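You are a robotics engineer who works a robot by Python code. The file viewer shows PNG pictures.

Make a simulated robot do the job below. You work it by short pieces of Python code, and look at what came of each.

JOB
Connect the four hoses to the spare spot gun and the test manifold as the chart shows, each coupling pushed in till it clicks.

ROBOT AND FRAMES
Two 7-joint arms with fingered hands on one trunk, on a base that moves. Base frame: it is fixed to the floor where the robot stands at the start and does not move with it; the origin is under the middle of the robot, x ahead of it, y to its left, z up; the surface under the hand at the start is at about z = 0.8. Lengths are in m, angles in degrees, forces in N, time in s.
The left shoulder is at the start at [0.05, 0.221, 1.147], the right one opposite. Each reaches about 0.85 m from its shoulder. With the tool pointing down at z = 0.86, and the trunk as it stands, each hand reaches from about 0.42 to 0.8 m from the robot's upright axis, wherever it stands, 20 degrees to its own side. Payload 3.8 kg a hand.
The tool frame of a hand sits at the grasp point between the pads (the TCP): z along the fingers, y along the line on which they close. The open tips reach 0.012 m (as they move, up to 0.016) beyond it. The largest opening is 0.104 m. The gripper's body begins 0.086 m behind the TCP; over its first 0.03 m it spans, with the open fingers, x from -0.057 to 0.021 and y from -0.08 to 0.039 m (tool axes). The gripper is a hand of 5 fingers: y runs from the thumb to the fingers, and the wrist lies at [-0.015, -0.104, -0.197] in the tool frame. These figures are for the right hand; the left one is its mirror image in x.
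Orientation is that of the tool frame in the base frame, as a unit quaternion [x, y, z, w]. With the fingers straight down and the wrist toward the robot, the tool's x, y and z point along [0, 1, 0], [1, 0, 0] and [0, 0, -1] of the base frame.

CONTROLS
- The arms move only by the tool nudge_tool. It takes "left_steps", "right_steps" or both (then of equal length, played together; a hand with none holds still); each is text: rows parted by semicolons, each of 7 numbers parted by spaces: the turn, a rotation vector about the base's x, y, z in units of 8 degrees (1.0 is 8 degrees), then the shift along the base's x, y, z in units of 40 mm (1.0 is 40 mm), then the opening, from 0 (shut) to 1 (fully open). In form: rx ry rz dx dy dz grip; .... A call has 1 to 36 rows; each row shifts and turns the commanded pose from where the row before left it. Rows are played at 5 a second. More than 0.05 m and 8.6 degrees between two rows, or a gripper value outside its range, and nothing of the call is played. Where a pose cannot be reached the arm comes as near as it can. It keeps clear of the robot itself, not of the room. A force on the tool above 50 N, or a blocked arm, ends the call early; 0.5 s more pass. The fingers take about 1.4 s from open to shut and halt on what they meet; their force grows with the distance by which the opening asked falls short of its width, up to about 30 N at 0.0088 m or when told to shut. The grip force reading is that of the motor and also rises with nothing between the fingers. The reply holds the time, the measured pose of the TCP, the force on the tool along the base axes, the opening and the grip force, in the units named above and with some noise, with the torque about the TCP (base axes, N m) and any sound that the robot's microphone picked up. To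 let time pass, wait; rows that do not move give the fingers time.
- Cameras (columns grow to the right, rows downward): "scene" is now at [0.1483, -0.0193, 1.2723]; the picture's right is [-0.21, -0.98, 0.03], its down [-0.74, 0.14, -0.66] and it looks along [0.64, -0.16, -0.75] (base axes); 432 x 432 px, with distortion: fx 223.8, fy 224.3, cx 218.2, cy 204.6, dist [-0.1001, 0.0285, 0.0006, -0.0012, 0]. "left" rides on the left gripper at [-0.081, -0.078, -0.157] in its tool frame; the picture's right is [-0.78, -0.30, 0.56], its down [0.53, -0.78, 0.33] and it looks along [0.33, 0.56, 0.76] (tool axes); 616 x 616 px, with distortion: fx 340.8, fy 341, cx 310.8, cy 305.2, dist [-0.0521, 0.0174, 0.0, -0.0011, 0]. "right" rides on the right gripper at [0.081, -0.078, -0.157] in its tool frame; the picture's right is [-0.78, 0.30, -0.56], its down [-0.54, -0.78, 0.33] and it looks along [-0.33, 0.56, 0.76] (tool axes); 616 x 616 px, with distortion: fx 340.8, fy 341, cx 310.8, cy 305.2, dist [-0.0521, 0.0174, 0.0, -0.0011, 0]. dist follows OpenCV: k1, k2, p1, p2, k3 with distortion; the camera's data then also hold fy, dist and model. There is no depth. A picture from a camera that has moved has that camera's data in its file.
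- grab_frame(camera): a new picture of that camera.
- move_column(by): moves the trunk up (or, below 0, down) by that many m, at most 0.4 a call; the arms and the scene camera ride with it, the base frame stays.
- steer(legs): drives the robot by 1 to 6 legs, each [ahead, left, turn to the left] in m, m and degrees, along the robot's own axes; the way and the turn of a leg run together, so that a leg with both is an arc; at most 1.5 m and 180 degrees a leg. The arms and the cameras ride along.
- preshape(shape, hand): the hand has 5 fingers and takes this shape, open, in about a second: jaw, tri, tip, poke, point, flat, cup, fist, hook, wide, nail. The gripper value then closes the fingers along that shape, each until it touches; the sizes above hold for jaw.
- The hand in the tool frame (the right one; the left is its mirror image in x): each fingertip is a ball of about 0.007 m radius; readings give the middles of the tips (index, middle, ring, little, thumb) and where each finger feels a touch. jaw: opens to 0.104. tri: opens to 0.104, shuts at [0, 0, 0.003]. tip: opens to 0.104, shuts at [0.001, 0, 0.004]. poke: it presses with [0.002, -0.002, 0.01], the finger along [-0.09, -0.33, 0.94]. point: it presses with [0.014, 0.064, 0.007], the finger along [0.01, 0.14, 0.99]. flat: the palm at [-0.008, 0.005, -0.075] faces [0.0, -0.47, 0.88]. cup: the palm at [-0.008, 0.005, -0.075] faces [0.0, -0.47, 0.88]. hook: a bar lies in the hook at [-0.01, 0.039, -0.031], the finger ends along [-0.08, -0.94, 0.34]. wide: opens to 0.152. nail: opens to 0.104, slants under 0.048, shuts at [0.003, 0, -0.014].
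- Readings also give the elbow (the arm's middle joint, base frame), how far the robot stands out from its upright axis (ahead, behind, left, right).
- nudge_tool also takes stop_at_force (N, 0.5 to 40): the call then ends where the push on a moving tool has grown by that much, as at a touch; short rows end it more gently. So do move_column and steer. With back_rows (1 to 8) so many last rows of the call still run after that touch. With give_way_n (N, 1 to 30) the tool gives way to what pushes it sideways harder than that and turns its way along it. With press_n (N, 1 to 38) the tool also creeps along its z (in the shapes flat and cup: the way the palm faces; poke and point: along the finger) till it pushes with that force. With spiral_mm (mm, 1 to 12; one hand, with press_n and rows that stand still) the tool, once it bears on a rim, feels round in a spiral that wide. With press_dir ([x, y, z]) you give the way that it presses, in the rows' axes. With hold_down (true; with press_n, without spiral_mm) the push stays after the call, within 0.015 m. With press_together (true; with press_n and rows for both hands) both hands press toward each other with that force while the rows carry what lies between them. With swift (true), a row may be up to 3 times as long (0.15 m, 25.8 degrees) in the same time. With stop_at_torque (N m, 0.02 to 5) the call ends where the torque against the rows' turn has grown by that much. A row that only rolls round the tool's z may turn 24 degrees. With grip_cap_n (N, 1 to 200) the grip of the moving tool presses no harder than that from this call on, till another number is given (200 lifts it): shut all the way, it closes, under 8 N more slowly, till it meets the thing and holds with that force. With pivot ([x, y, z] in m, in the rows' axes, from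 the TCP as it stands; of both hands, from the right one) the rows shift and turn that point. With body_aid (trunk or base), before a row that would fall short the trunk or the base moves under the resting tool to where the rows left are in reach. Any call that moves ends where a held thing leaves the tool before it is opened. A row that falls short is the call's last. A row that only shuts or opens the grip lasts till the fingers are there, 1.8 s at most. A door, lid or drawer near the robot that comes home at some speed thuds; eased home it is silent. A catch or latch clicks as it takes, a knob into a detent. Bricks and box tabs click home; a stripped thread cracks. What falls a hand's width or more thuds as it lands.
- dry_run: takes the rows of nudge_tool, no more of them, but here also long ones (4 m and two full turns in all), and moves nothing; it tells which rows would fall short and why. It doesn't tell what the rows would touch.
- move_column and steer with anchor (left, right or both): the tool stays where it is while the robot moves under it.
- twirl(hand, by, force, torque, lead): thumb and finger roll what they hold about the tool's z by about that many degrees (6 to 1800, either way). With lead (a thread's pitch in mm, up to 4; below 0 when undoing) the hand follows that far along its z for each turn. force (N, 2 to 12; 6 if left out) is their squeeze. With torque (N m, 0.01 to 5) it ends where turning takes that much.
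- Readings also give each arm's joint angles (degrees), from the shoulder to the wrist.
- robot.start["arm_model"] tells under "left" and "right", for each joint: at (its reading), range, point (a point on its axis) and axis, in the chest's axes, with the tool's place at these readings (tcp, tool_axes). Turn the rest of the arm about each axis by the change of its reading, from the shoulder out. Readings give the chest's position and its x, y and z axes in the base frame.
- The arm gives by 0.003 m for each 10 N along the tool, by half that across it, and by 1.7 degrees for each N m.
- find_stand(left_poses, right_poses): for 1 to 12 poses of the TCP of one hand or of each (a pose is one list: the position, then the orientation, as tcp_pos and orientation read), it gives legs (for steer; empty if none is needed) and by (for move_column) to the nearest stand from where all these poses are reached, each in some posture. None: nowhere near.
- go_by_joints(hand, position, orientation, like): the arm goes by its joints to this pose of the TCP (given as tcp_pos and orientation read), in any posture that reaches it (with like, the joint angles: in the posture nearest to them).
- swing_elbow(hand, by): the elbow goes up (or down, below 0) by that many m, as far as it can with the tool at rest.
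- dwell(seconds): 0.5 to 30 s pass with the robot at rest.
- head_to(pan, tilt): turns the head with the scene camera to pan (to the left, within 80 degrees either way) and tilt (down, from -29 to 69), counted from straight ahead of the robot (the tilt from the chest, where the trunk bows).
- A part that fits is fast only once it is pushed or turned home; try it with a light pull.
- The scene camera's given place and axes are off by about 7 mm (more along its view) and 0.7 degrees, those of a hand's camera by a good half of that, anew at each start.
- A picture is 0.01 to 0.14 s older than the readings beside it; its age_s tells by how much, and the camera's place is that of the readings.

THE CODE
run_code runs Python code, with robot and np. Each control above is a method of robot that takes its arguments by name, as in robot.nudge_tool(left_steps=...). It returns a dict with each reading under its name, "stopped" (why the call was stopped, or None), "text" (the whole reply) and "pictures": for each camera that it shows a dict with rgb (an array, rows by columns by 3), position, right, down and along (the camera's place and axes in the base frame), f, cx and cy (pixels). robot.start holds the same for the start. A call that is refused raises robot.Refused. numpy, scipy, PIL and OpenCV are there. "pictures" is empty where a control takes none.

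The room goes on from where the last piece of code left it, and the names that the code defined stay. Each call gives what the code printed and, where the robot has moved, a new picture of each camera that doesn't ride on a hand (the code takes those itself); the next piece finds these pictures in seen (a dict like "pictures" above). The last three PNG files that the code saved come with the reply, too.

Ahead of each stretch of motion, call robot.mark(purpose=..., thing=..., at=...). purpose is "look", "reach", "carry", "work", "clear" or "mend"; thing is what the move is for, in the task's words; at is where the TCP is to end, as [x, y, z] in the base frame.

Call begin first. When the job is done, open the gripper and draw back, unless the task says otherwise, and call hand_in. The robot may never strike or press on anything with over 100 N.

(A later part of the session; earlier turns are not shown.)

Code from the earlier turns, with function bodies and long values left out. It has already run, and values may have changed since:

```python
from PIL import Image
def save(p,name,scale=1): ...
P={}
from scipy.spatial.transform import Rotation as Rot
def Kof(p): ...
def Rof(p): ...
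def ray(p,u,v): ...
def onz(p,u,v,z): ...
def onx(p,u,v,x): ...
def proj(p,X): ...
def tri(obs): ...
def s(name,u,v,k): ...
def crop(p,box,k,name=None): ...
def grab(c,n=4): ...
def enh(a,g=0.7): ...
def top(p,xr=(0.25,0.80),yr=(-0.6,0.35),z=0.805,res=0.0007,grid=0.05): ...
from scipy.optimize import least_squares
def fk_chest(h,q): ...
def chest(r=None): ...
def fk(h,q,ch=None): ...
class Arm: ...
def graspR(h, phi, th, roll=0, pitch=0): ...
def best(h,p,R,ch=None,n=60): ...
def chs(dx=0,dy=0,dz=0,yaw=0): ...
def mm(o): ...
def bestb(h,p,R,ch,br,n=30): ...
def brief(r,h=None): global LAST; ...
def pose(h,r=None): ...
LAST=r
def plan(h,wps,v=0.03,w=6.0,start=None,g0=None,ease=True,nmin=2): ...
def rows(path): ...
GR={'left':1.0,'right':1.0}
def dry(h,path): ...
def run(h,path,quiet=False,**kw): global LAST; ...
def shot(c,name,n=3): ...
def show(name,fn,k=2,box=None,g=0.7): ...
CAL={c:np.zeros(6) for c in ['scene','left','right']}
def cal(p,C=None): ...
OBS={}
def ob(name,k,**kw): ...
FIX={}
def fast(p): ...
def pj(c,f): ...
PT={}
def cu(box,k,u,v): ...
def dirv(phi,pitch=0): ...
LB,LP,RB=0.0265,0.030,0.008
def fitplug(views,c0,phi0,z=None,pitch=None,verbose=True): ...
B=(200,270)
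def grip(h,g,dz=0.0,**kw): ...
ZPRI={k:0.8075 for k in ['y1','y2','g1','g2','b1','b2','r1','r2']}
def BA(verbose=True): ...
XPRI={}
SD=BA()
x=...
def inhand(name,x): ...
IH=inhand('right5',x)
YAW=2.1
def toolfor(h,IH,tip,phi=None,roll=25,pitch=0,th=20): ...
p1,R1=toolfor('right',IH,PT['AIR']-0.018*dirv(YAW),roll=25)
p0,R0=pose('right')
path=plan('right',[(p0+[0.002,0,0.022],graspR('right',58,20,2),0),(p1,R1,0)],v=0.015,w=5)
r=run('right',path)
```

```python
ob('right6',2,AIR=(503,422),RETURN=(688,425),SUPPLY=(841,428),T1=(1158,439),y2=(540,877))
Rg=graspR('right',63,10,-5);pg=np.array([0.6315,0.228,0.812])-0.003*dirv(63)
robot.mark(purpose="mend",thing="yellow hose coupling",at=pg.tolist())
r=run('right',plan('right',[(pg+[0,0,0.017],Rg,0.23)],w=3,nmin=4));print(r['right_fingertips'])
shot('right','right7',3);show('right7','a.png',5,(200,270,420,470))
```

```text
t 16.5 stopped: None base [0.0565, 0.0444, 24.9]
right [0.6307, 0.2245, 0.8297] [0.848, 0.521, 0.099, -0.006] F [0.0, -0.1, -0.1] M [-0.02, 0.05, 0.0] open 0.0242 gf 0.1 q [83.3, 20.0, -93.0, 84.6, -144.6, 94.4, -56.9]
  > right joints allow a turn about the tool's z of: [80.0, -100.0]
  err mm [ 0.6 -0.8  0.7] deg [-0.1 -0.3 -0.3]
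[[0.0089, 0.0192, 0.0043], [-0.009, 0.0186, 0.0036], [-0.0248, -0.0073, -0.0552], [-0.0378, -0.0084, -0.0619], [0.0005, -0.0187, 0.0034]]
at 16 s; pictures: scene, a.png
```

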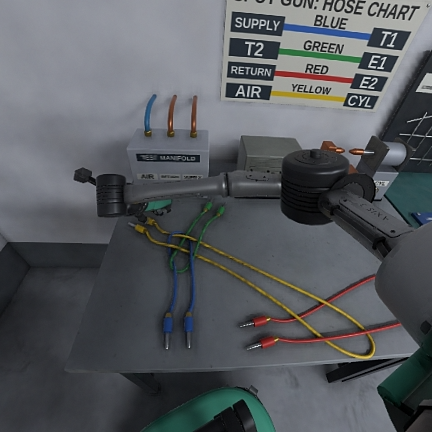

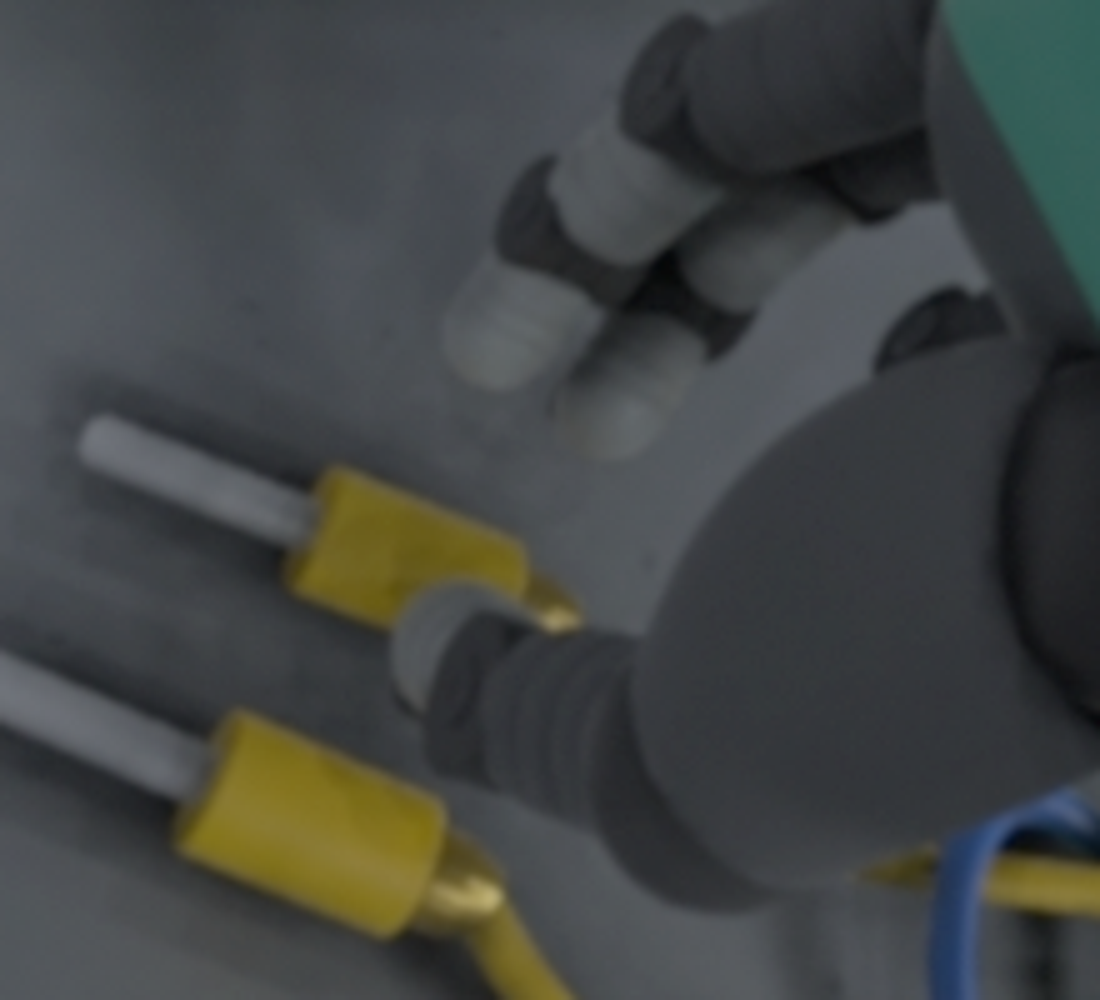

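```python
OBS[('right7','y2')]=(*cu(B,5,309,826),0.7)
ZPRI={k:0.808 for k in ZPRI}
SD=BA()
for f in ['AIR','RETURN','SUPPLY','T1','y2']: print(f,PT[f],(SD[f]*1e3).round(1))
x=fitplug([('right7',B,5,dict(tip=(80,438),f1=(340,465),f2=(283,585),r1=(526,549)))],PT['y1'],63,z=(PT['y2'][2],0.0005),pitch=(0,1))
def rel(h,x):
    tp,tR=pose(h);a=dirv(x[3]);n=np.cross([0,0,1],a);ft=np.array(LAST[h+'_fingertips'])
    print('tips along/across/up',[[round(float(v)*1e3,1) for v in ((tp+tR@ft[i]-x[:3])@np.array([a,n,[0,0,1]]).T)] for i in (0,1,4)])
rel('right',x)
```

```text
scene [-2.1  2.5 10.9] [-0.04  0.41  0.21] sd [1.9 2.3 1.1]
left [1.5 1.2 1.2] [-0.01  0.07  0.42] sd [1.9 2.1 1.3]
right [-0.3 -1.6 -8. ] [-0.01  0.6  -0.25] sd [0.7 0.8 1.1]
rms px 0.76 worst [(('right6', 'y2'), [0.1, -3.3]), (('fix', 3), [-2.6, 0.3]), (('fix', 5), [2.4, 0.5])]
AIR [0.7329 0.2472 0.8474] [1.2 0.6 1.5]
RETURN [0.7348 0.1817 0.848 ] [1.  0.7 1.4]
SUPPLY [0.7368 0.1161 0.8483] [0.8 0.8 1.2]
T1 [ 0.7426 -0.0736  0.8491] [0.8 0.9 1.4]
y2 [0.5988 0.2471 0.8079] [0.6 0.6 0.9]
plug [0.6286 0.2305 0.8078] phi 66.3 pitch -0.2 sd [0.3 0.3 0.5] [0.7 1. ] rms 0.92
tips along/across/up [[3.6, -24.2, 21.0], [-14.1, -22.7, 18.5], [-2.4, 13.9, 16.9]]
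at 16 s; pictures: none, as the robot has not moved
```

```python
del OBS[('right6','y2')];SD=BA(False)
a=dirv(65.5);n=np.cross([0,0,1],a)
Rg=graspR('right',65.5,10,-5);pg=np.array([x[0],x[1],0.8145])-0.003*a-0.001*n
robot.mark(purpose="mend",thing="yellow hose coupling",at=pg.tolist())
r=run('right',plan('right',[(pg+[0,0,0.010],Rg,0.23),(pg,Rg,0.23)],v=0.005,ease=False),quiet=True);rel('right',x)
r=robot.nudge_tool(right_steps='0 0 0 0 0 0 0.23; 0 0 0 0 0 0 0.23; 0 0 0 0 0 0 0.23',press_n=4,press_dir=[0,0,-1]);brief(r,'right');rel('right',x)
```

```text
rms px 0.69 worst [(('fix', 3), [-2.6, 0.3]), (('fix', 5), [2.3, 0.5]), (('fix', 4), [-2.0, -1.3])]
tips along/across/up [[6.2, -22.1, 6.2], [-11.6, -21.5, 3.9], [-1.8, 15.7, 2.4]]
t 18.9 stopped: None base [0.0565, 0.0444, 24.9]
right [0.6284, 0.2274, 0.8147] [0.834, 0.543, 0.095, -0.011] F [0.5, 0.1, 5.5] M [0.01, 0.09, 0.01] open 0.0234 gf 0.1 q [82.2, 20.1, -94.1, 84.0, -145.5, 90.9, -58.3]
  > left_mean force: [-0.04, 0.28, -0.21]
  > right_mean force: [-0.13, 0.04, 2.63]
  > right_touch: [-, -, -, -, [-0.0062, -0.0205, 0.0109]]
  > right joints allow a turn about the tool's z of: [80.0, -90.0]
tips along/across/up [[6.4, -20.5, 5.8], [-11.4, -19.9, 3.4], [-1.4, 16.4, 1.8]]
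at 19 s; pictures: scene
```

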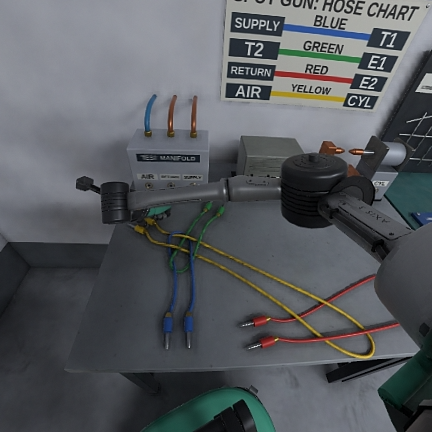

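```python
rv=a*1.25/8
st=f'{rv[0]:.4f} {rv[1]:.4f} 0 0 0 0 0.21; {rv[0]:.4f} {rv[1]:.4f} 0 0 0 0 0.21; 0 0 0 0 0 0 0.21; 0 0 0 0 0 0 0'
r=robot.nudge_tool(right_steps=st,press_n=4,press_dir=[0,0,-1],grip_cap_n=8);GR['right']=0;brief(r,'right');print(r['right_fingertips']);rel('right',x)
shot('right','right8',3);show('right8','a.png',5,(200,270,420,470))
```

```text
t 20.2 stopped: None base [0.0565, 0.0444, 24.9]
right [0.6289, 0.227, 0.8145] [0.836, 0.542, 0.086, -0.029] F [0.8, -1.2, 3.6] M [0.01, 0.0, 0.01] open 0.0101 gf 4.0 q [82.1, 21.1, -93.1, 84.1, -143.8, 89.7, -59.1]
  > left_mean force: [-0.02, -0.29, 0.12]
  > right_mean force: [0.17, -0.47, 3.33]
  > right_touch: [[0.0091, 0.0054, 0.0066], [-0.0106, 0.009, 0.0094], -, -, [-0.0021, -0.0114, 0.0067]]
  > right joints allow a turn about the tool's z of: [80.0, -90.0]
[[0.0097, 0.0123, 0.0054], [-0.0093, 0.0135, 0.0048], [-0.0248, -0.0073, -0.0552], [-0.0378, -0.0084, -0.0619], [-0.0004, -0.0165, 0.0034]]
tips along/across/up [[7.3, -14.2, 3.6], [-11.6, -15.3, 0.9], [-2.7, 14.7, 2.5]]
at 20 s; pictures: scene, a.png
```

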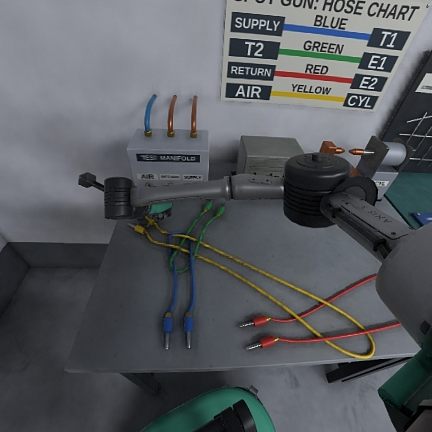

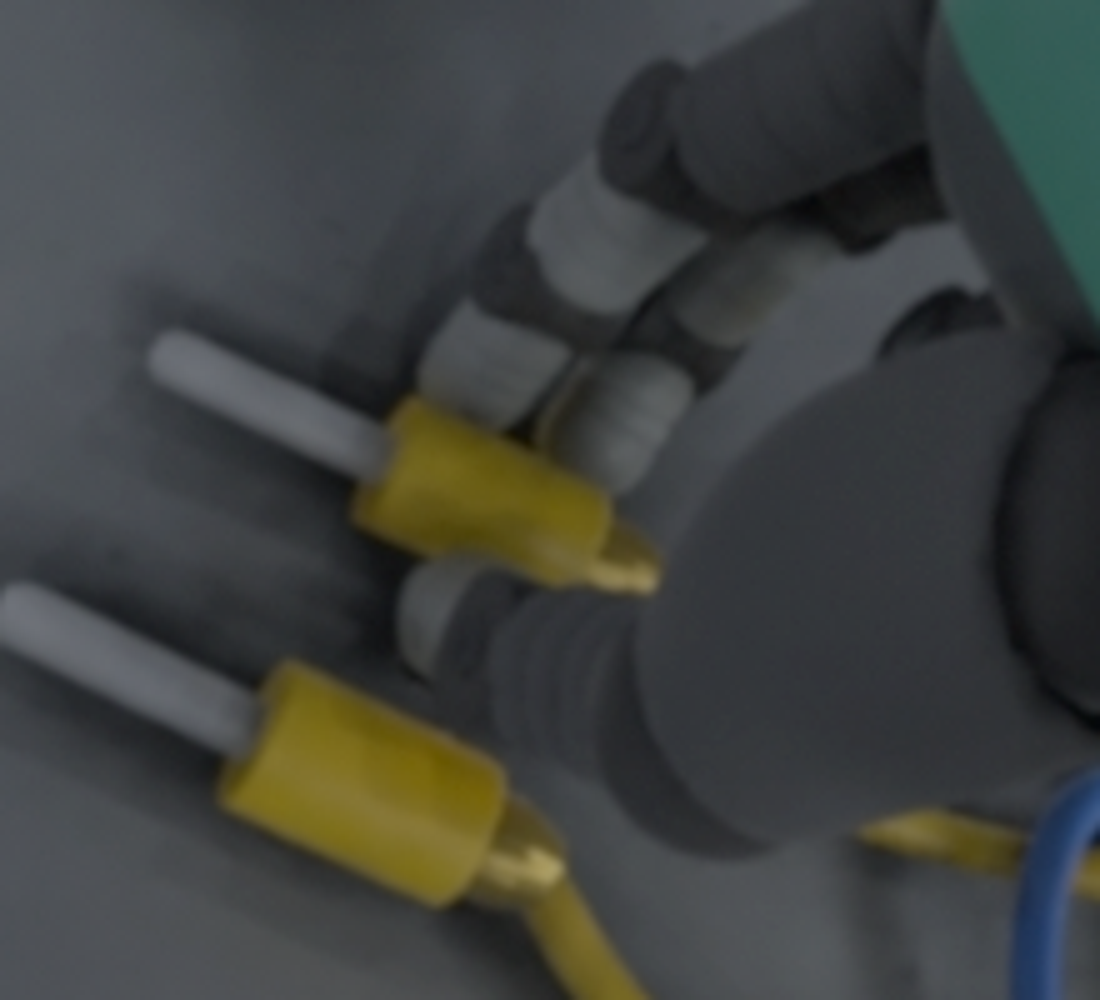

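```python
OBS[('right8','y2')]=(*cu(B,5,364,782),0.7);SD=BA(False)
x=fitplug([('right8',B,5,dict(tip=(148,350),f1=(413,397),f2=(350,520),r1=(610,494)))],PT['y1'],63,z=(PT['y2'][2],0.0005),pitch=(0,1))
IH=inhand('right8',x)
robot.mark(purpose="carry",thing="yellow hose coupling to AIR",at=(pose('right')[0]+[0,0,0.025]).tolist())
r=robot.nudge_tool(right_steps='0 0 0 0 0 0 0; 0 0 0 0 0 0.2 0; 0 0 0 0 0 0.2 0; 0 0 0 0 0 0.2 0');brief(r,'right');print(r['right_fingertips'])
shot('right','right9',3);show('right9','a.png',5,(200,270,420,470))
shot('left','left9',3);show('left9','b.png',5,(440,150,616,330))
```

```text
rms px 0.77 worst [(('right8', 'y2'), [0.3, -3.4]), (('fix', 3), [-2.9, 0.3]), (('fix', 4), [-2.3, -1.3])]
plug [0.6278 0.2305 0.8076] phi 66.4 pitch -0.5 sd [0.3 0.3 0.5] [0.7 1. ] rms 0.67
in hand centre [ 1.5 -2.8  7.1] axis [ 0.9831 -0.0122  0.1825] tip [44.  -3.3 15. ]
t 21.5 stopped: None base [0.0565, 0.0444, 24.9]
right [0.6271, 0.2276, 0.8356] [0.836, 0.542, 0.085, -0.029] F [-0.6, -0.2, -1.2] M [0.01, 0.03, 0.01] open 0.0115 gf 8.2 q [83.9, 21.9, -92.0, 86.3, -142.3, 91.9, -59.9]
  > right_touch: [[0.0081, 0.0068, 0.0048], [-0.0082, 0.0069, 0.0043], -, -, [-0.0008, -0.0083, 0.0047]]
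  > right joints allow a turn about the tool's z of: [80.0, -90.0]
[[0.0094, 0.012, 0.004], [-0.0093, 0.0135, 0.0048], [-0.0251, -0.007, -0.0645], [-0.036, -0.0066, -0.0695], [0.0004, -0.0143, 0.0035]]
at 22 s; pictures: scene, a.png, b.png
```

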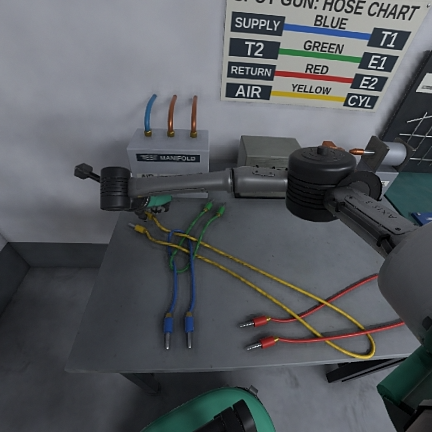

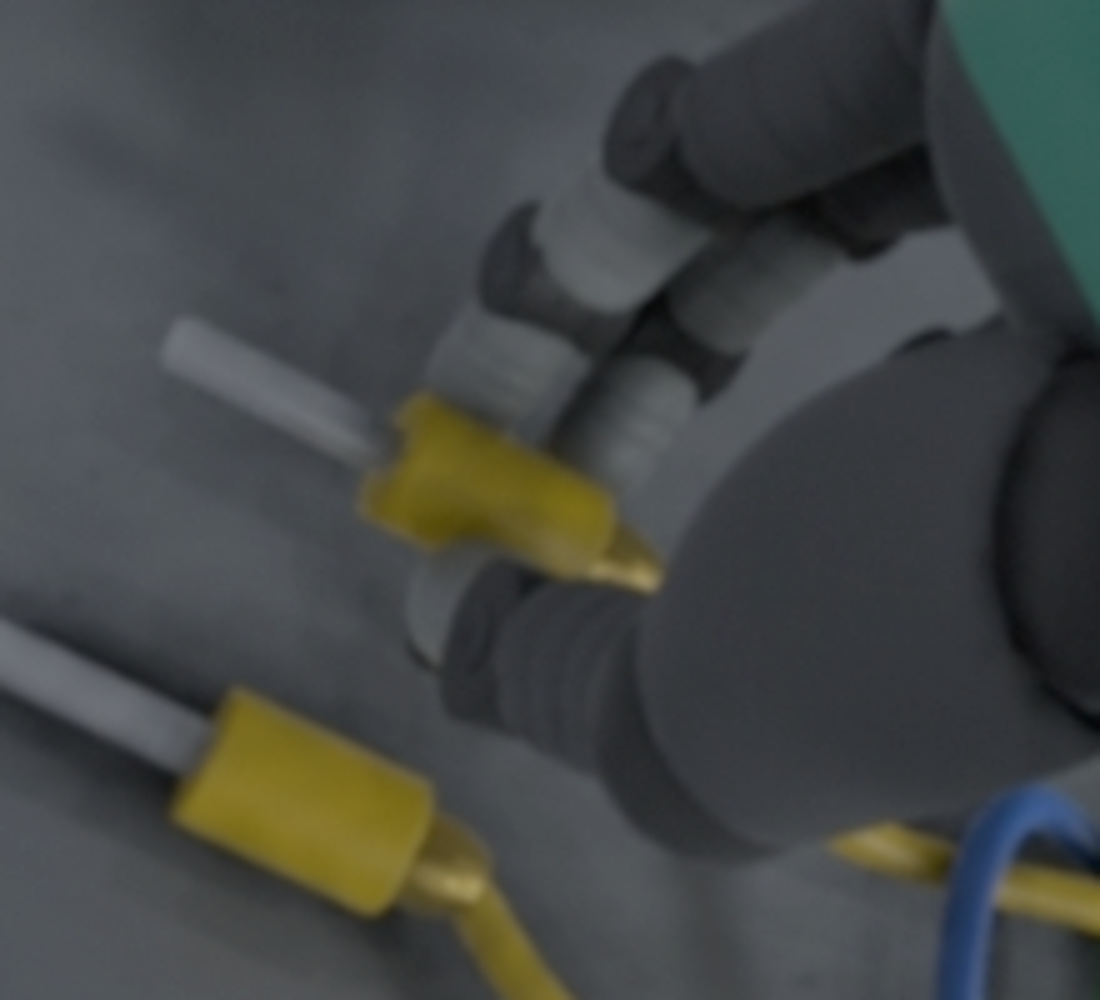

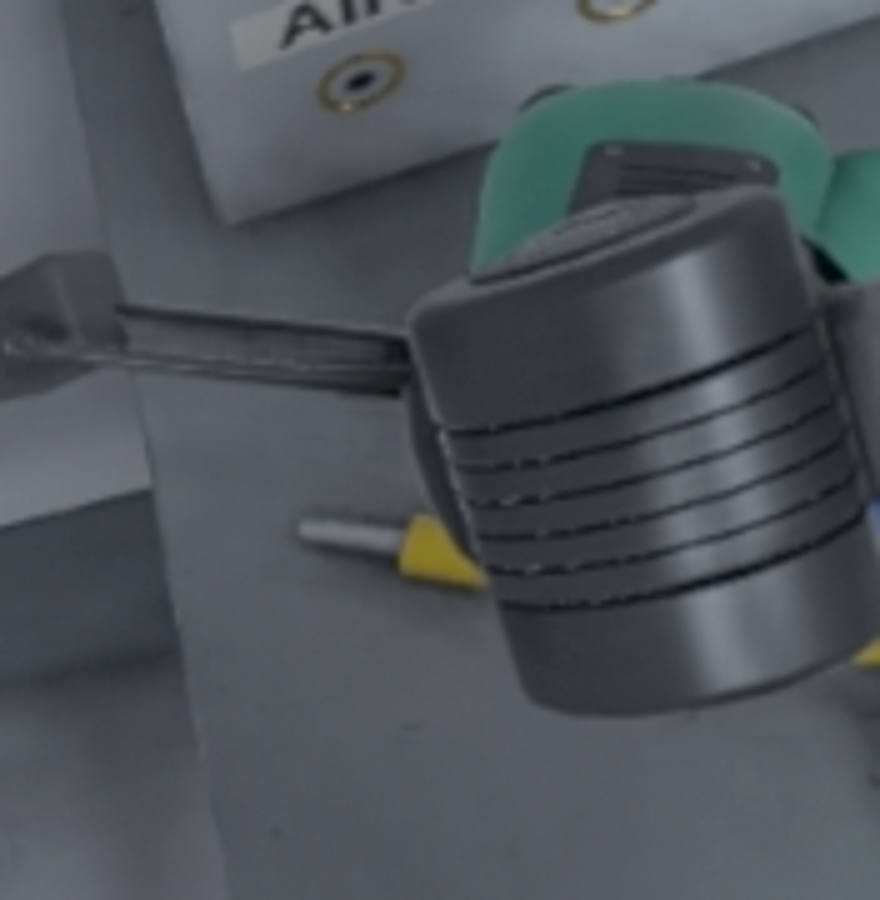

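```python
del OBS[('right8','y2')];del OBS[('right7','y2')];SD=BA()
def plugpts(c,a,o):
    m={'c':c,'f':c+a*LB/2,'tc':c+a*(LB/2+LP-0.0025)}
    v=c+a*(LB/2+LP)-o;v/=np.linalg.norm(v);t=a-v*(a@v);t/=np.linalg.norm(t);m['tip']=m['tc']+t*0.0025
    for nm,sg in (('f',1),('r',-1)):
        e=c+sg*a*LB/2;n=np.cross(a,e-o);n/=np.linalg.norm(n);m[nm+'1']=e+n*RB;m[nm+'2']=e-n*RB
    return m
def fitheld(h,name,views,cy=(-0.001,0.0008),cz=(0.0048,0.0012),yaw=(0,1.5),pitch=(5,15)):
    tp,tR=P[name]['tool'];sx=1 if h=='right' else -1
    V=[(cal(P[n]),{k_:np.array(cu(b,k,*uv)) for k_,uv in d.items()}) for n,b,k,d in views]
    def ax(x): v=dirv(x[3],x[4]);return v*[sx,1,1]
    def res(x):
        o=[]
        for p,d in V:
            m=plugpts(tp+tR@x[:3],tR@ax(x),p['position'])
            for k_,uv in d.items():
                if k_[-1] in '12': o.append(min([proj(p,m[k_[0]+j])[0]-uv for j in '12'],key=np.linalg.norm)/0.6)
                else: o.append((proj(p,m[k_])[0]-uv)/0.6)
        o.append([(x[1]-cy[0])/cy[1],(x[2]-cz[0])/cz[1],(x[3]-yaw[0])/yaw[1],(x[4]-pitch[0])/pitch[1]])
        return np.concatenate(o)
    s_=least_squares(res,[0,0,0.005,0,5],x_scale=[.001,.001,.001,1,1]);x=s_.x;sd=np.sqrt(np.diag(np.linalg.pinv(s_.jac.T@s_.jac)))
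    c,a=x[:3],ax(x);print('held centre',(c*1e3).round(1),'yaw %.1f lean %.1f'%tuple(x[3:]),'tip',((c+a*(LB/2+LP))*1e3).round(1),'sd',(sd[:3]*1e3).round(1),sd[3:].round(1),'res',s_.fun.round(1))
    return c,a
v8=[('right8',B,5,dict(tip=(148,350),f1=(413,397),f2=(350,520),r1=(610,494)))]
v9=[('right9',B,5,dict(tip=(162,335),f1=(420,395),f2=(358,512),r1=(614,497)))]
fitheld('right','right8',v8);fitheld('right','right9',v9);fitheld('right','right9',v9,cy=(-0.002,0.01),cz=(0.005,0.01),yaw=(0,10));
im=Image.new('RGB',(1200,600))
for i,n in enumerate(['right8','right9']): im.paste(Image.fromarray(enh(P[n]['rgb'],0.5)).crop((220,310,340,430)).resize((600,600),Image.BICUBIC),(600*i,0))
im.save('a.png')
```

```text
scene [-2.1  2.5 11. ] [-0.05  0.42  0.21] sd [1.9 2.3 1.1]
left [1.6 1.2 1.3] [-0.01  0.08  0.42] sd [1.9 2.1 1.3]
right [-0.2 -1.6 -7.9] [-0.02  0.6  -0.25] sd [0.7 0.8 1.1]
rms px 0.69 worst [(('fix', 3), [-2.6, 0.2]), (('fix', 4), [-2.0, -1.3]), (('fix', 5), [2.3, 0.5])]
held centre [ 1.6 -2.8  6.9] yaw 0.5 lean 14.2 tip [43.6 -2.4 17.5] sd [0.4 0.4 0.8] [1.2 2.8] res [-0.1 -0.7 -0.2 -0.1  0.9  0.7  0.  -0.9 -2.2  1.8  0.4  0.6]
held centre [ 1.1 -1.9  6.4] yaw 1.2 lean 10.5 tip [43.6 -1.  14.3] sd [0.4 0.4 0.8] [1.1 2.6] res [-0.4 -0.4  0.9 -0.6  0.1  1.4 -0.2 -0.9 -1.2  1.4  0.8  0.4]
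held centre [ 0.6 -1.4  7.9] yaw 3.6 lean 15.1 tip [42.2  1.2 19.2] sd [0.6 0.7 1.5] [2.2 4.5] res [ 0.3 -0.2  0.3 -0.4 -0.4  0.9 -0.1 -0.4  0.1  0.3  0.4  0.7]
at 22 s; pictures: a.png
```

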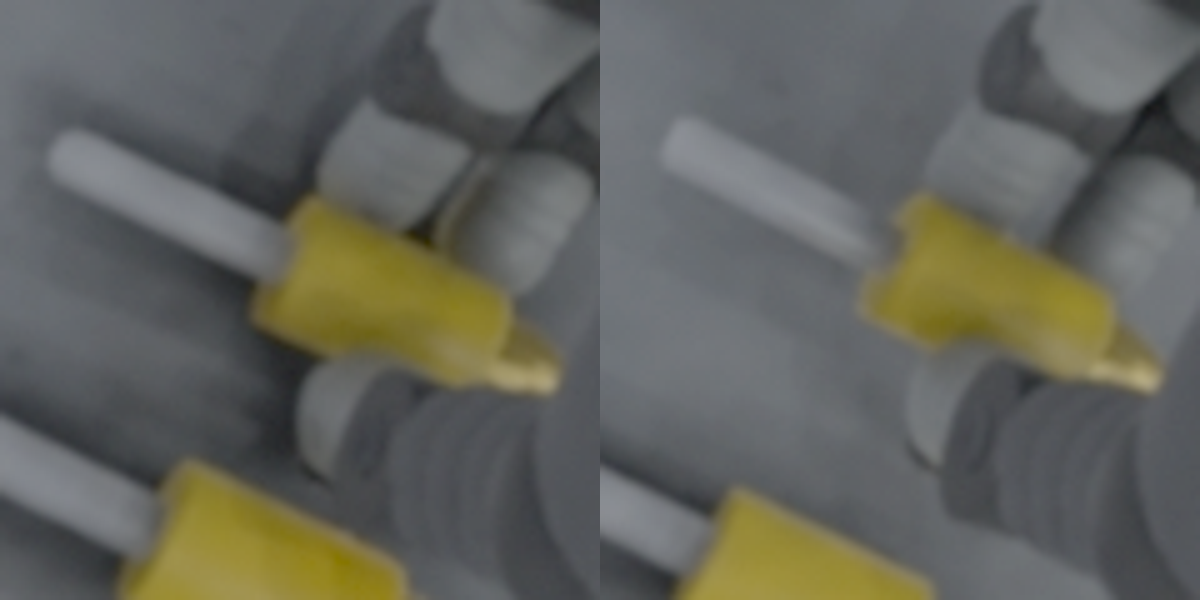

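```python
IH=fitheld('right','right9',v9,cy=(-0.0018,0.0008),cz=(0.006,0.0012),pitch=(8,3))
NA=dirv(YAW);NL=np.cross([0,0,1],NA)
def onpl(p,u,v,X0,n):
    o,d=ray(p,u,v);return o+d*((X0-o)@n)/(d@n)
p=cal(P['right2']);print([onpl(p,u/2,v/2,PT['AIR'],NL).round(3).tolist() for u,v in [(398,425),(410,402),(440,378),(480,355),(530,333),(575,320)]])
p=cal(P['left0']);print([onpl(p,u/2,v/2,PT['AIR'],NL).round(3).tolist() for u,v in [(519,437),(495,418),(470,385),(450,350),(435,302)]])
p=cal(P['right6']);print('top edge',onpl(p,1192/2,120/2,PT['AIR'],NA))
p1,R1=toolfor('right',IH,PT['AIR']-0.014*NA,roll=22,th=10)
print('cam',p1+R1@[0.085,-0.085,-0.166],'at end',p1+R1@[0.085,-0.085,-0.166]+0.044*NA)
path=plan('right',[(p1,R1,0)],v=0.015,w=5)
dry('right',path)
pe=toolfor('right',IH,PT['AIR']+0.03*NA,roll=22,th=10)
dry('right',plan('right',[(p1,R1,0),(*pe,0)]));
```

```text
held centre [ 1.1 -2.   6.6] yaw 1.0 lean 9.5 tip [43.7 -1.2 13.7] sd [0.4 0.4 0.8] [0.9 1.9] res [-0.3 -0.5  1.  -0.5  0.   1.5 -0.5 -0.7 -0.2  0.5  0.6  0.5]
[[0.814, 0.25, 0.968], [0.812, 0.25, 0.998], [0.83, 0.251, 1.017], [0.861, 0.252, 1.028], [0.909, 0.254, 1.034], [0.966, 0.256, 1.028]]
[[0.818, 0.25, 0.97], [0.819, 0.25, 0.999], [0.846, 0.251, 1.019], [0.886, 0.253, 1.032], [0.971, 0.256, 1.029]]
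top edge [0.7394 0.074  0.9677]
cam [0.7283 0.2557 1.0493] at end [0.7723 0.2574 1.0493]
dry 17 rows: every row is in reach
right fingertips at the last pose, as now bent (base frame): [[0.686, 0.231, 0.845], [0.668, 0.23, 0.842], [0.641, 0.223, 0.909], [0.629, 0.222, 0.912], [0.675, 0.255, 0.855]]
dry 16 rows: every row is in reach
right fingertips at the last pose, as now bent (base frame): [[0.729, 0.233, 0.845], [0.712, 0.232, 0.842], [0.685, 0.225, 0.909], [0.673, 0.223, 0.912], [0.719, 0.256, 0.855]]
at 22 s; pictures: scene
```

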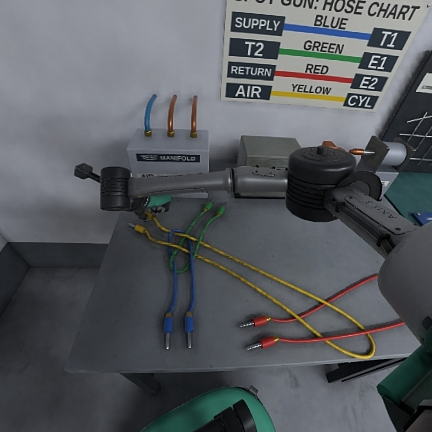

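```python
robot.mark(purpose="carry",thing="yellow hose coupling to AIR",at=p1.tolist())
r=run('right',path,grip_cap_n=10);print(r['right_fingertips'])
shot('right','right10',4);shot('left','left10',4);shot('scene','scene10',4)
show('right10','a.png',4,(150,220,450,520));show('left10','b.png',5,(440,90,616,330));show('scene10','c.png',6,(110,150,260,300))
```

```text
t 25.5 stopped: None base [0.0565, 0.0444, 24.9]
right [0.6755, 0.2407, 0.8502] [0.978, 0.009, 0.078, -0.195] F [-0.5, -0.7, -1.7] M [-0.02, -0.01, 0.1] open 0.0104 gf 10.0 q [82.5, 6.4, -72.4, 47.9, -126.3, 100.1, -25.7]
  > right_touch: [[0.0086, 0.0056, 0.0052], [-0.0086, 0.0084, 0.0039], -, -, [0.0003, -0.0088, 0.0037]]
  > right joints allow a turn about the tool's z of: [20.0, -230.0]
  err mm [ 1.7  0.  -2.1] deg [ 0.3  0.2 -0.1]
[[0.0083, 0.0109, 0.0035], [-0.0081, 0.0128, 0.0043], [-0.025, -0.004, -0.0664], [-0.0366, -0.0059, -0.0712], [0.0004, -0.0143, 0.0035]]
at 26 s; pictures: scene, a.png, b.png, c.png
```

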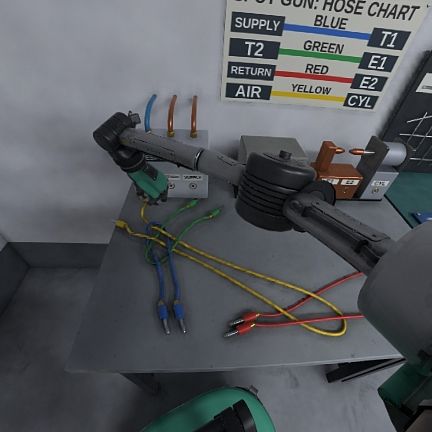

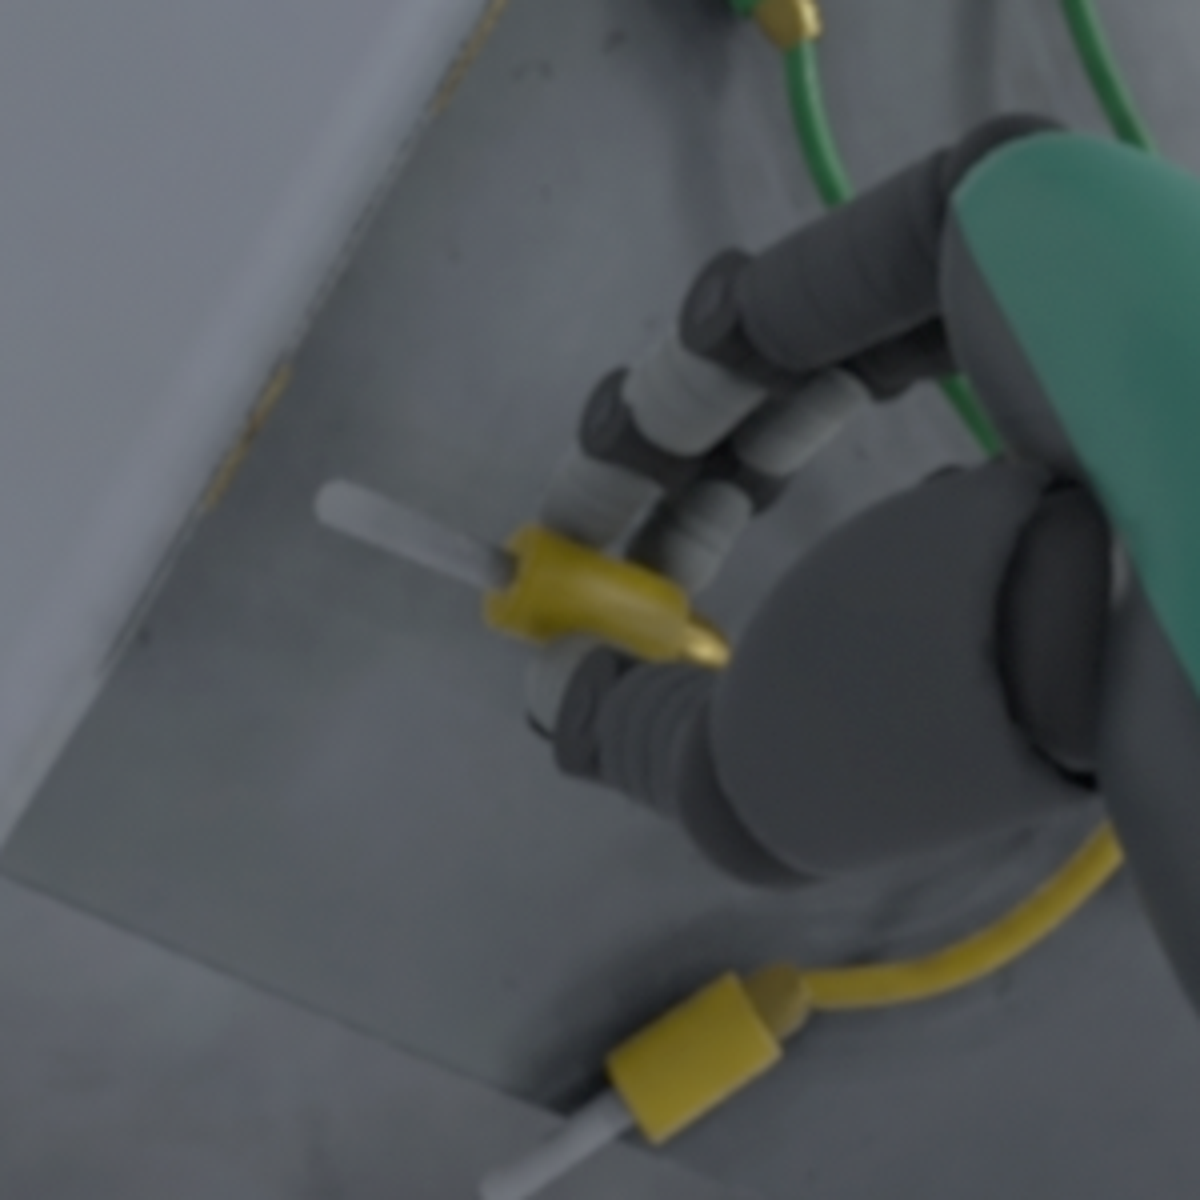

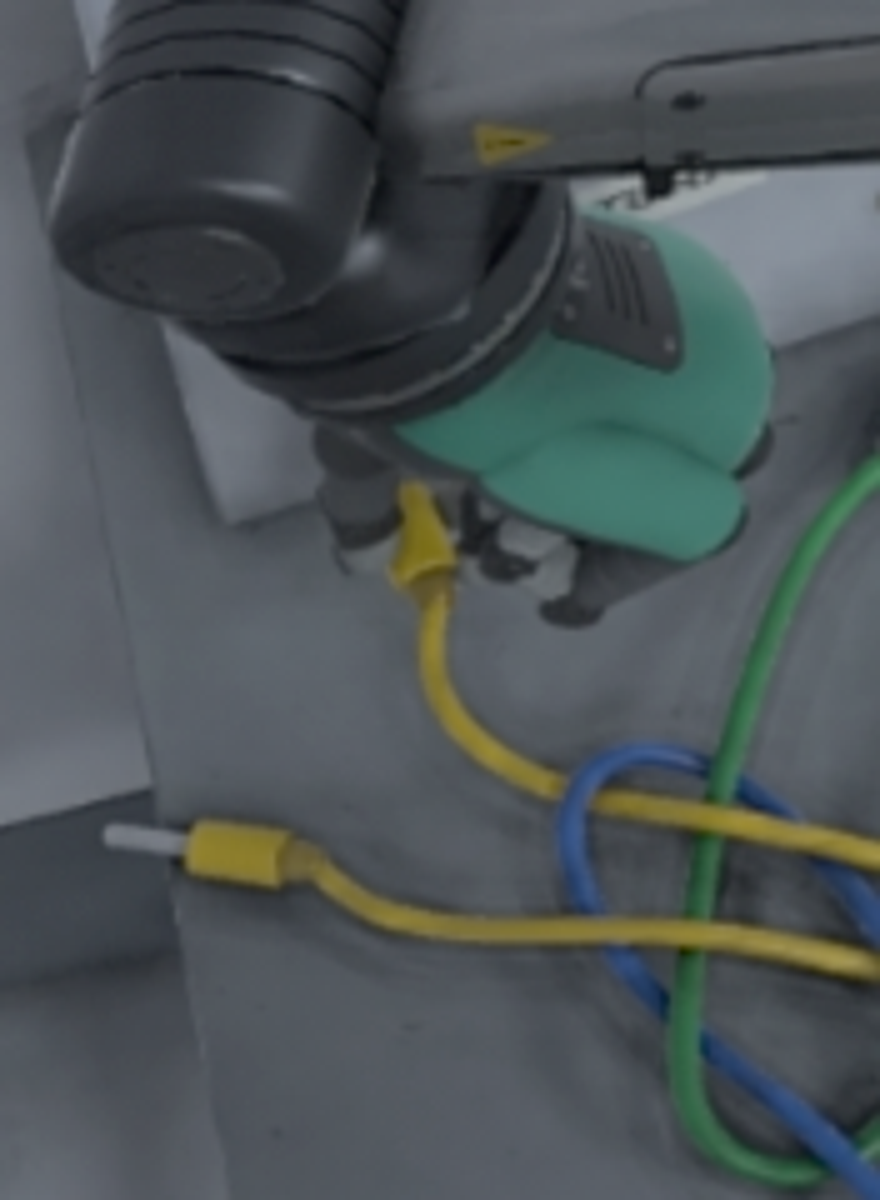

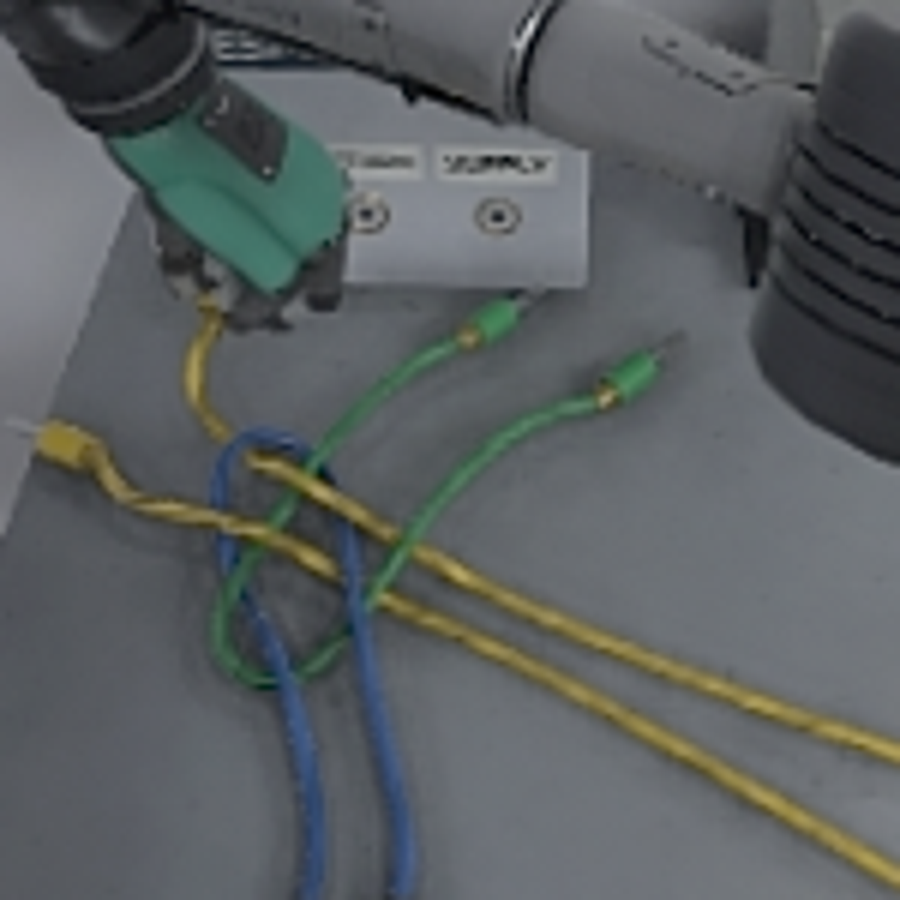

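```python
B4=(150,220)
v10=[('right10',B4,4,dict(tip=(315,497),f1=(534,527),f2=(483,618),r1=(689,598))),('left10',(440,90),5,dict(r1=(388,579),r2=(455,560)))]
IH=fitheld('right','right10',v10[:1],cy=(-0.0018,0.0008),cz=(0.006,0.0012),yaw=(-3,2.5),pitch=(8,4))
def tipof(h,IH,name=None):
    tp,tR=P[name]['tool'] if name else pose(h);return tp+tR@(IH[0]+IH[1]*(LB/2+LP)),tR@IH[1]
def offs(h,IH,S):
    t,a=tipof(h,IH);d=t-PT[S];print('tip vs socket: along %.1f left %.1f up %.1f  yaw %.1f pitch %.1f'%(d@NA*1e3,d@NL*1e3,d[2]*1e3,np.degrees(np.arctan2(a[1],a[0]))-YAW,np.degrees(np.arcsin(a[2]))))
offs('right',IH,'AIR')
p=cal(P['right10'])
for S in ['AIR','RETURN']: print((proj(p,[PT[S]-0.012*NL,PT[S],PT[S]+0.012*NL])-B4+.5)*4)
tp,tR=pose('right');m=plugpts(tp+tR@IH[0],tR@IH[1],cal(P['left10'])['position']);print({k:((proj(cal(P['left10']),v)[0]-(440,90)+.5)*5).round() for k,v in m.items()})
im=Image.new('RGB',(1400,700))
im.paste(Image.fromarray(enh(P['right10']['rgb'],0.5)).crop((190,290,330,430)).resize((700,700),Image.BICUBIC),(0,0))
im.paste(Image.fromarray(enh(P['left10']['rgb'],0.5)).crop((490,165,560,235)).resize((700,700),Image.BICUBIC),(700,0));im.save('a.png')
top(cal(P['scene10']),z=0.805).save('b.png')
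```

```text
held centre [ 0.6 -2.   6.1] yaw -2.0 lean 12.5 tip [42.8 -3.5 15.5] sd [0.4 0.4 0.8] [1.1 2.6] res [ 1.1 -1.8 -1.7 -0.7  1.   3.6 -0.5 -1.3 -0.2  0.1  0.4  1.1]
tip vs socket: along -13.0 left 2.7 up -3.1  yaw 3.8 pitch -1.9
[[288.1548 357.5667]
 [245.1228 432.8665]
 [201.1541 510.0243]]
[[510.1922 -19.6908]
 [472.436   45.4853]
 [433.6912 112.5386]]
{'c': array([409., 541.]), 'f': array([394., 505.]), 'tc': array([366., 434.]), 'tip': array([363., 426.]), 'f1': array([364., 518.]), 'f2': array([426., 491.]), 'r1': array([391., 591.]), 'r2': array([455., 564.])}
at 26 s; pictures: a.png, b.png
```

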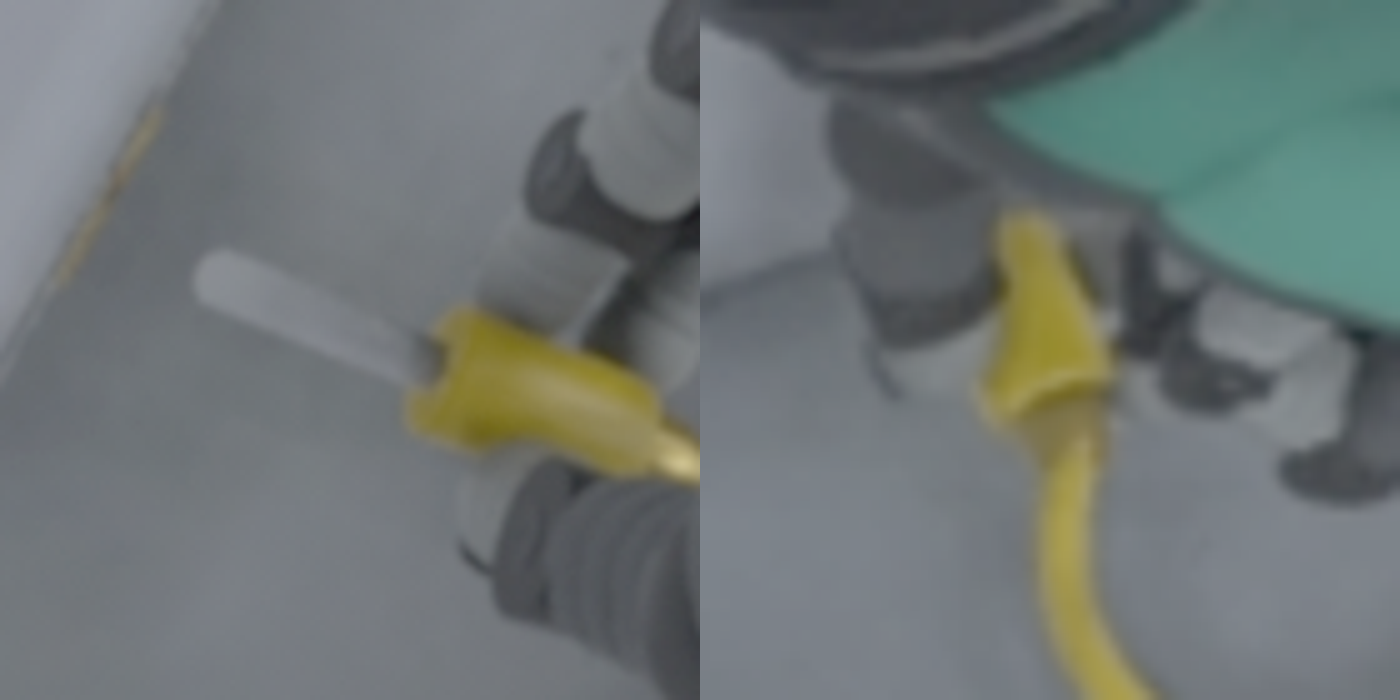

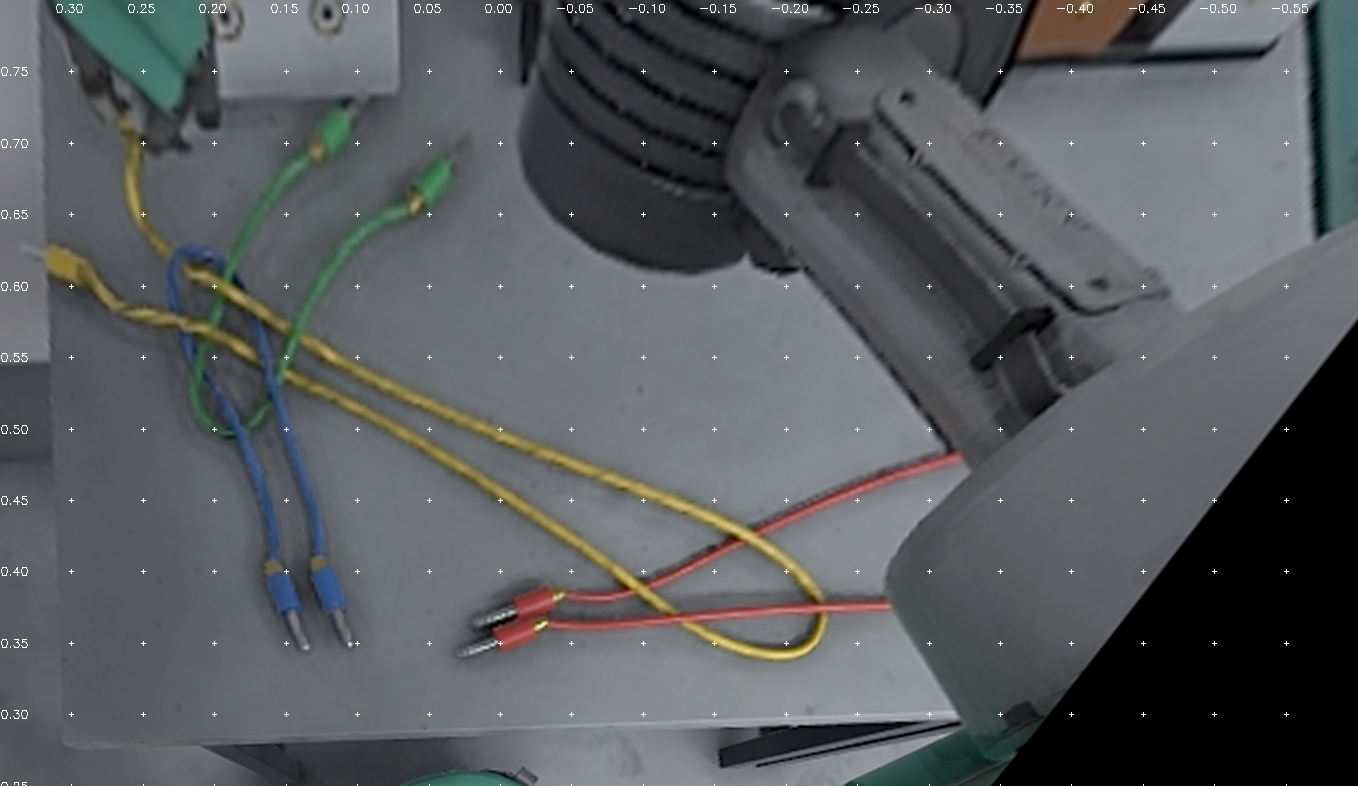

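```python
def align(h,IH,tip,phi=None,pitch=0):
    phi=YAW if phi is None else phi
    tp,R=pose(h);a=R@IH[1];t=dirv(phi,pitch);v=np.cross(a,t)
    R=Rot.from_rotvec(v/max(np.linalg.norm(v),1e-12)*np.arctan2(np.linalg.norm(v),a@t)).as_matrix()@R
    return np.array(tip)-R@(IH[0]+IH[1]*(LB/2+LP)),R
S=PT['AIR']+0.0007*NL+[0,0,-0.0005]
pa,Ra=align('right',IH,S-0.005*NA,pitch=-0.5)
robot.mark(purpose="work",thing="yellow hose coupling into AIR",at=(pa+0.035*NA).tolist())
r=run('right',plan('right',[(pa,Ra,0)],v=0.004,w=2,ease=False));offs('right',IH,'AIR')
shot('right','right11',4);show('right11','a.png',6,(190,290,330,430),g=0.5)
```

```text
t 26.5 stopped: None base [0.0565, 0.0444, 24.9]
right [0.6833, 0.2421, 0.8542] [0.977, -0.023, 0.097, -0.19] F [-0.6, -0.5, -1.2] M [-0.02, -0.04, 0.06] open 0.0104 gf 10.7 q [83.4, 4.3, -72.6, 44.1, -127.1, 99.6, -23.0]
  > right_touch: [[0.0082, 0.0053, 0.0045], [-0.0096, 0.0086, 0.0037], -, -, [-0.0001, -0.0082, 0.0041]]
  > right joints allow a turn about the tool's z of: [20.0, -230.0]
  err mm [0.3 0.1 2.4] deg [-0.2 -0.  -0.3]
tip vs socket: along -4.7 left 0.6 up 1.9  yaw -0.3 pitch -0.5
at 27 s; pictures: scene, a.png
```

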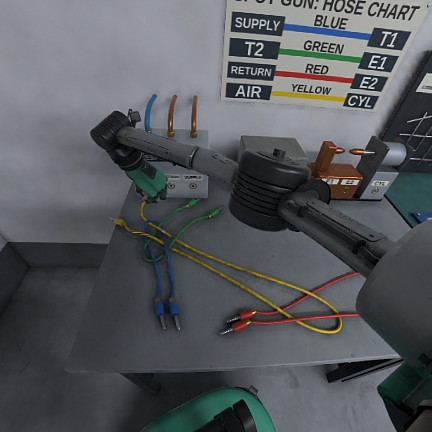

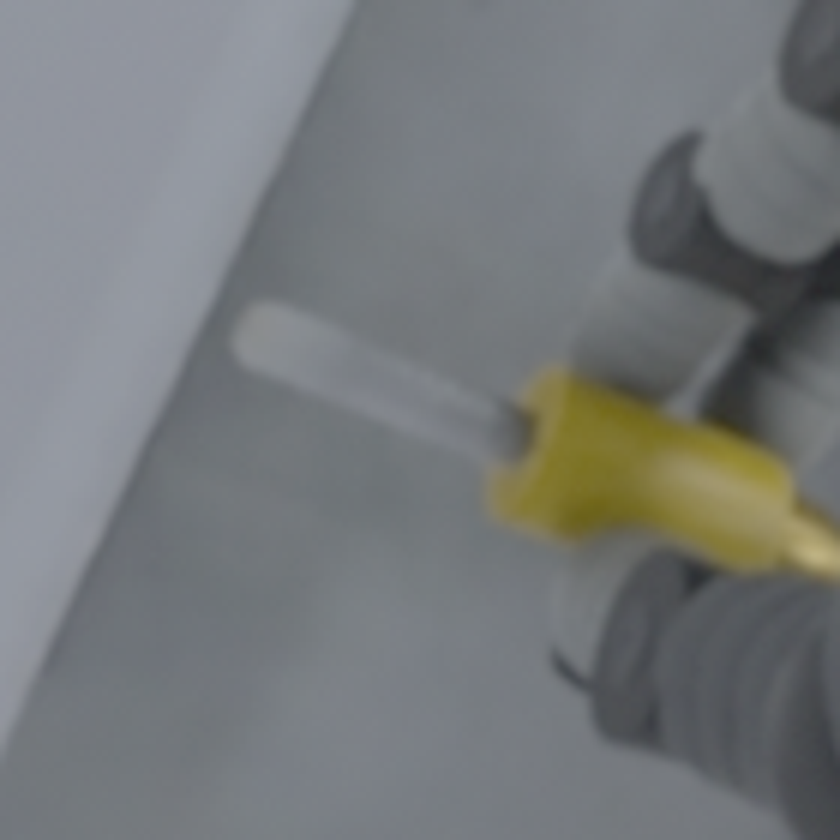

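```python
def steps(h,ds,g=None,rv=None):
    g=GR[h] if g is None else g
    return '; '.join(' '.join('%.4f'%v for v in [*(np.zeros(3) if rv is None else np.array(rv)/8),*(np.array(d)/0.04),g]) for d in ds)
def go(h,ds,g=None,rv=None,**kw):
    r=robot.nudge_tool(**{h+'_steps':steps(h,ds,g,rv)},**kw)
    if g is not None: GR[h]=g
    brief(r,h);return r
r=go('right',[0.002*NA+[0,0,-0.0025]]+[0.002*NA]*8,stop_at_force=3);offs('right',IH,'AIR')
shot('right','right12',4);show('right12','a.png',6,(190,290,330,430),g=0.5)
```

```text
t 28.9 stopped: stopped in row 9 (right hand): the force on the tool changed by as much as was asked; the commanded pose now lies on the row's line, as far along as the tool got base [0.0566, 0.0444, 24.9]
right [0.6968, 0.242, 0.8532] [0.976, -0.022, 0.098, -0.191] F [-1.0, 1.6, 1.4] M [-0.01, 0.0, 0.11] open 0.0098 gf 10.4 q [84.5, 1.8, -72.9, 37.3, -127.2, 97.1, -26.4]
  > right_touch: [[0.0079, 0.0063, 0.0061], [-0.0087, 0.0072, 0.0042], -, -, [0.0008, -0.0088, 0.0054]]
  > right joints allow a turn about the tool's z of: [10.0, -230.0]
  > stopped in row 9 (right hand): the force on the tool changed by as much as was asked; the commanded pose now lies on the row's line, as far along as the tool got
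tip vs socket: along 8.8 left 0.1 up 1.1  yaw -0.2 pitch -0.3
at 29 s; pictures: scene, a.png
```

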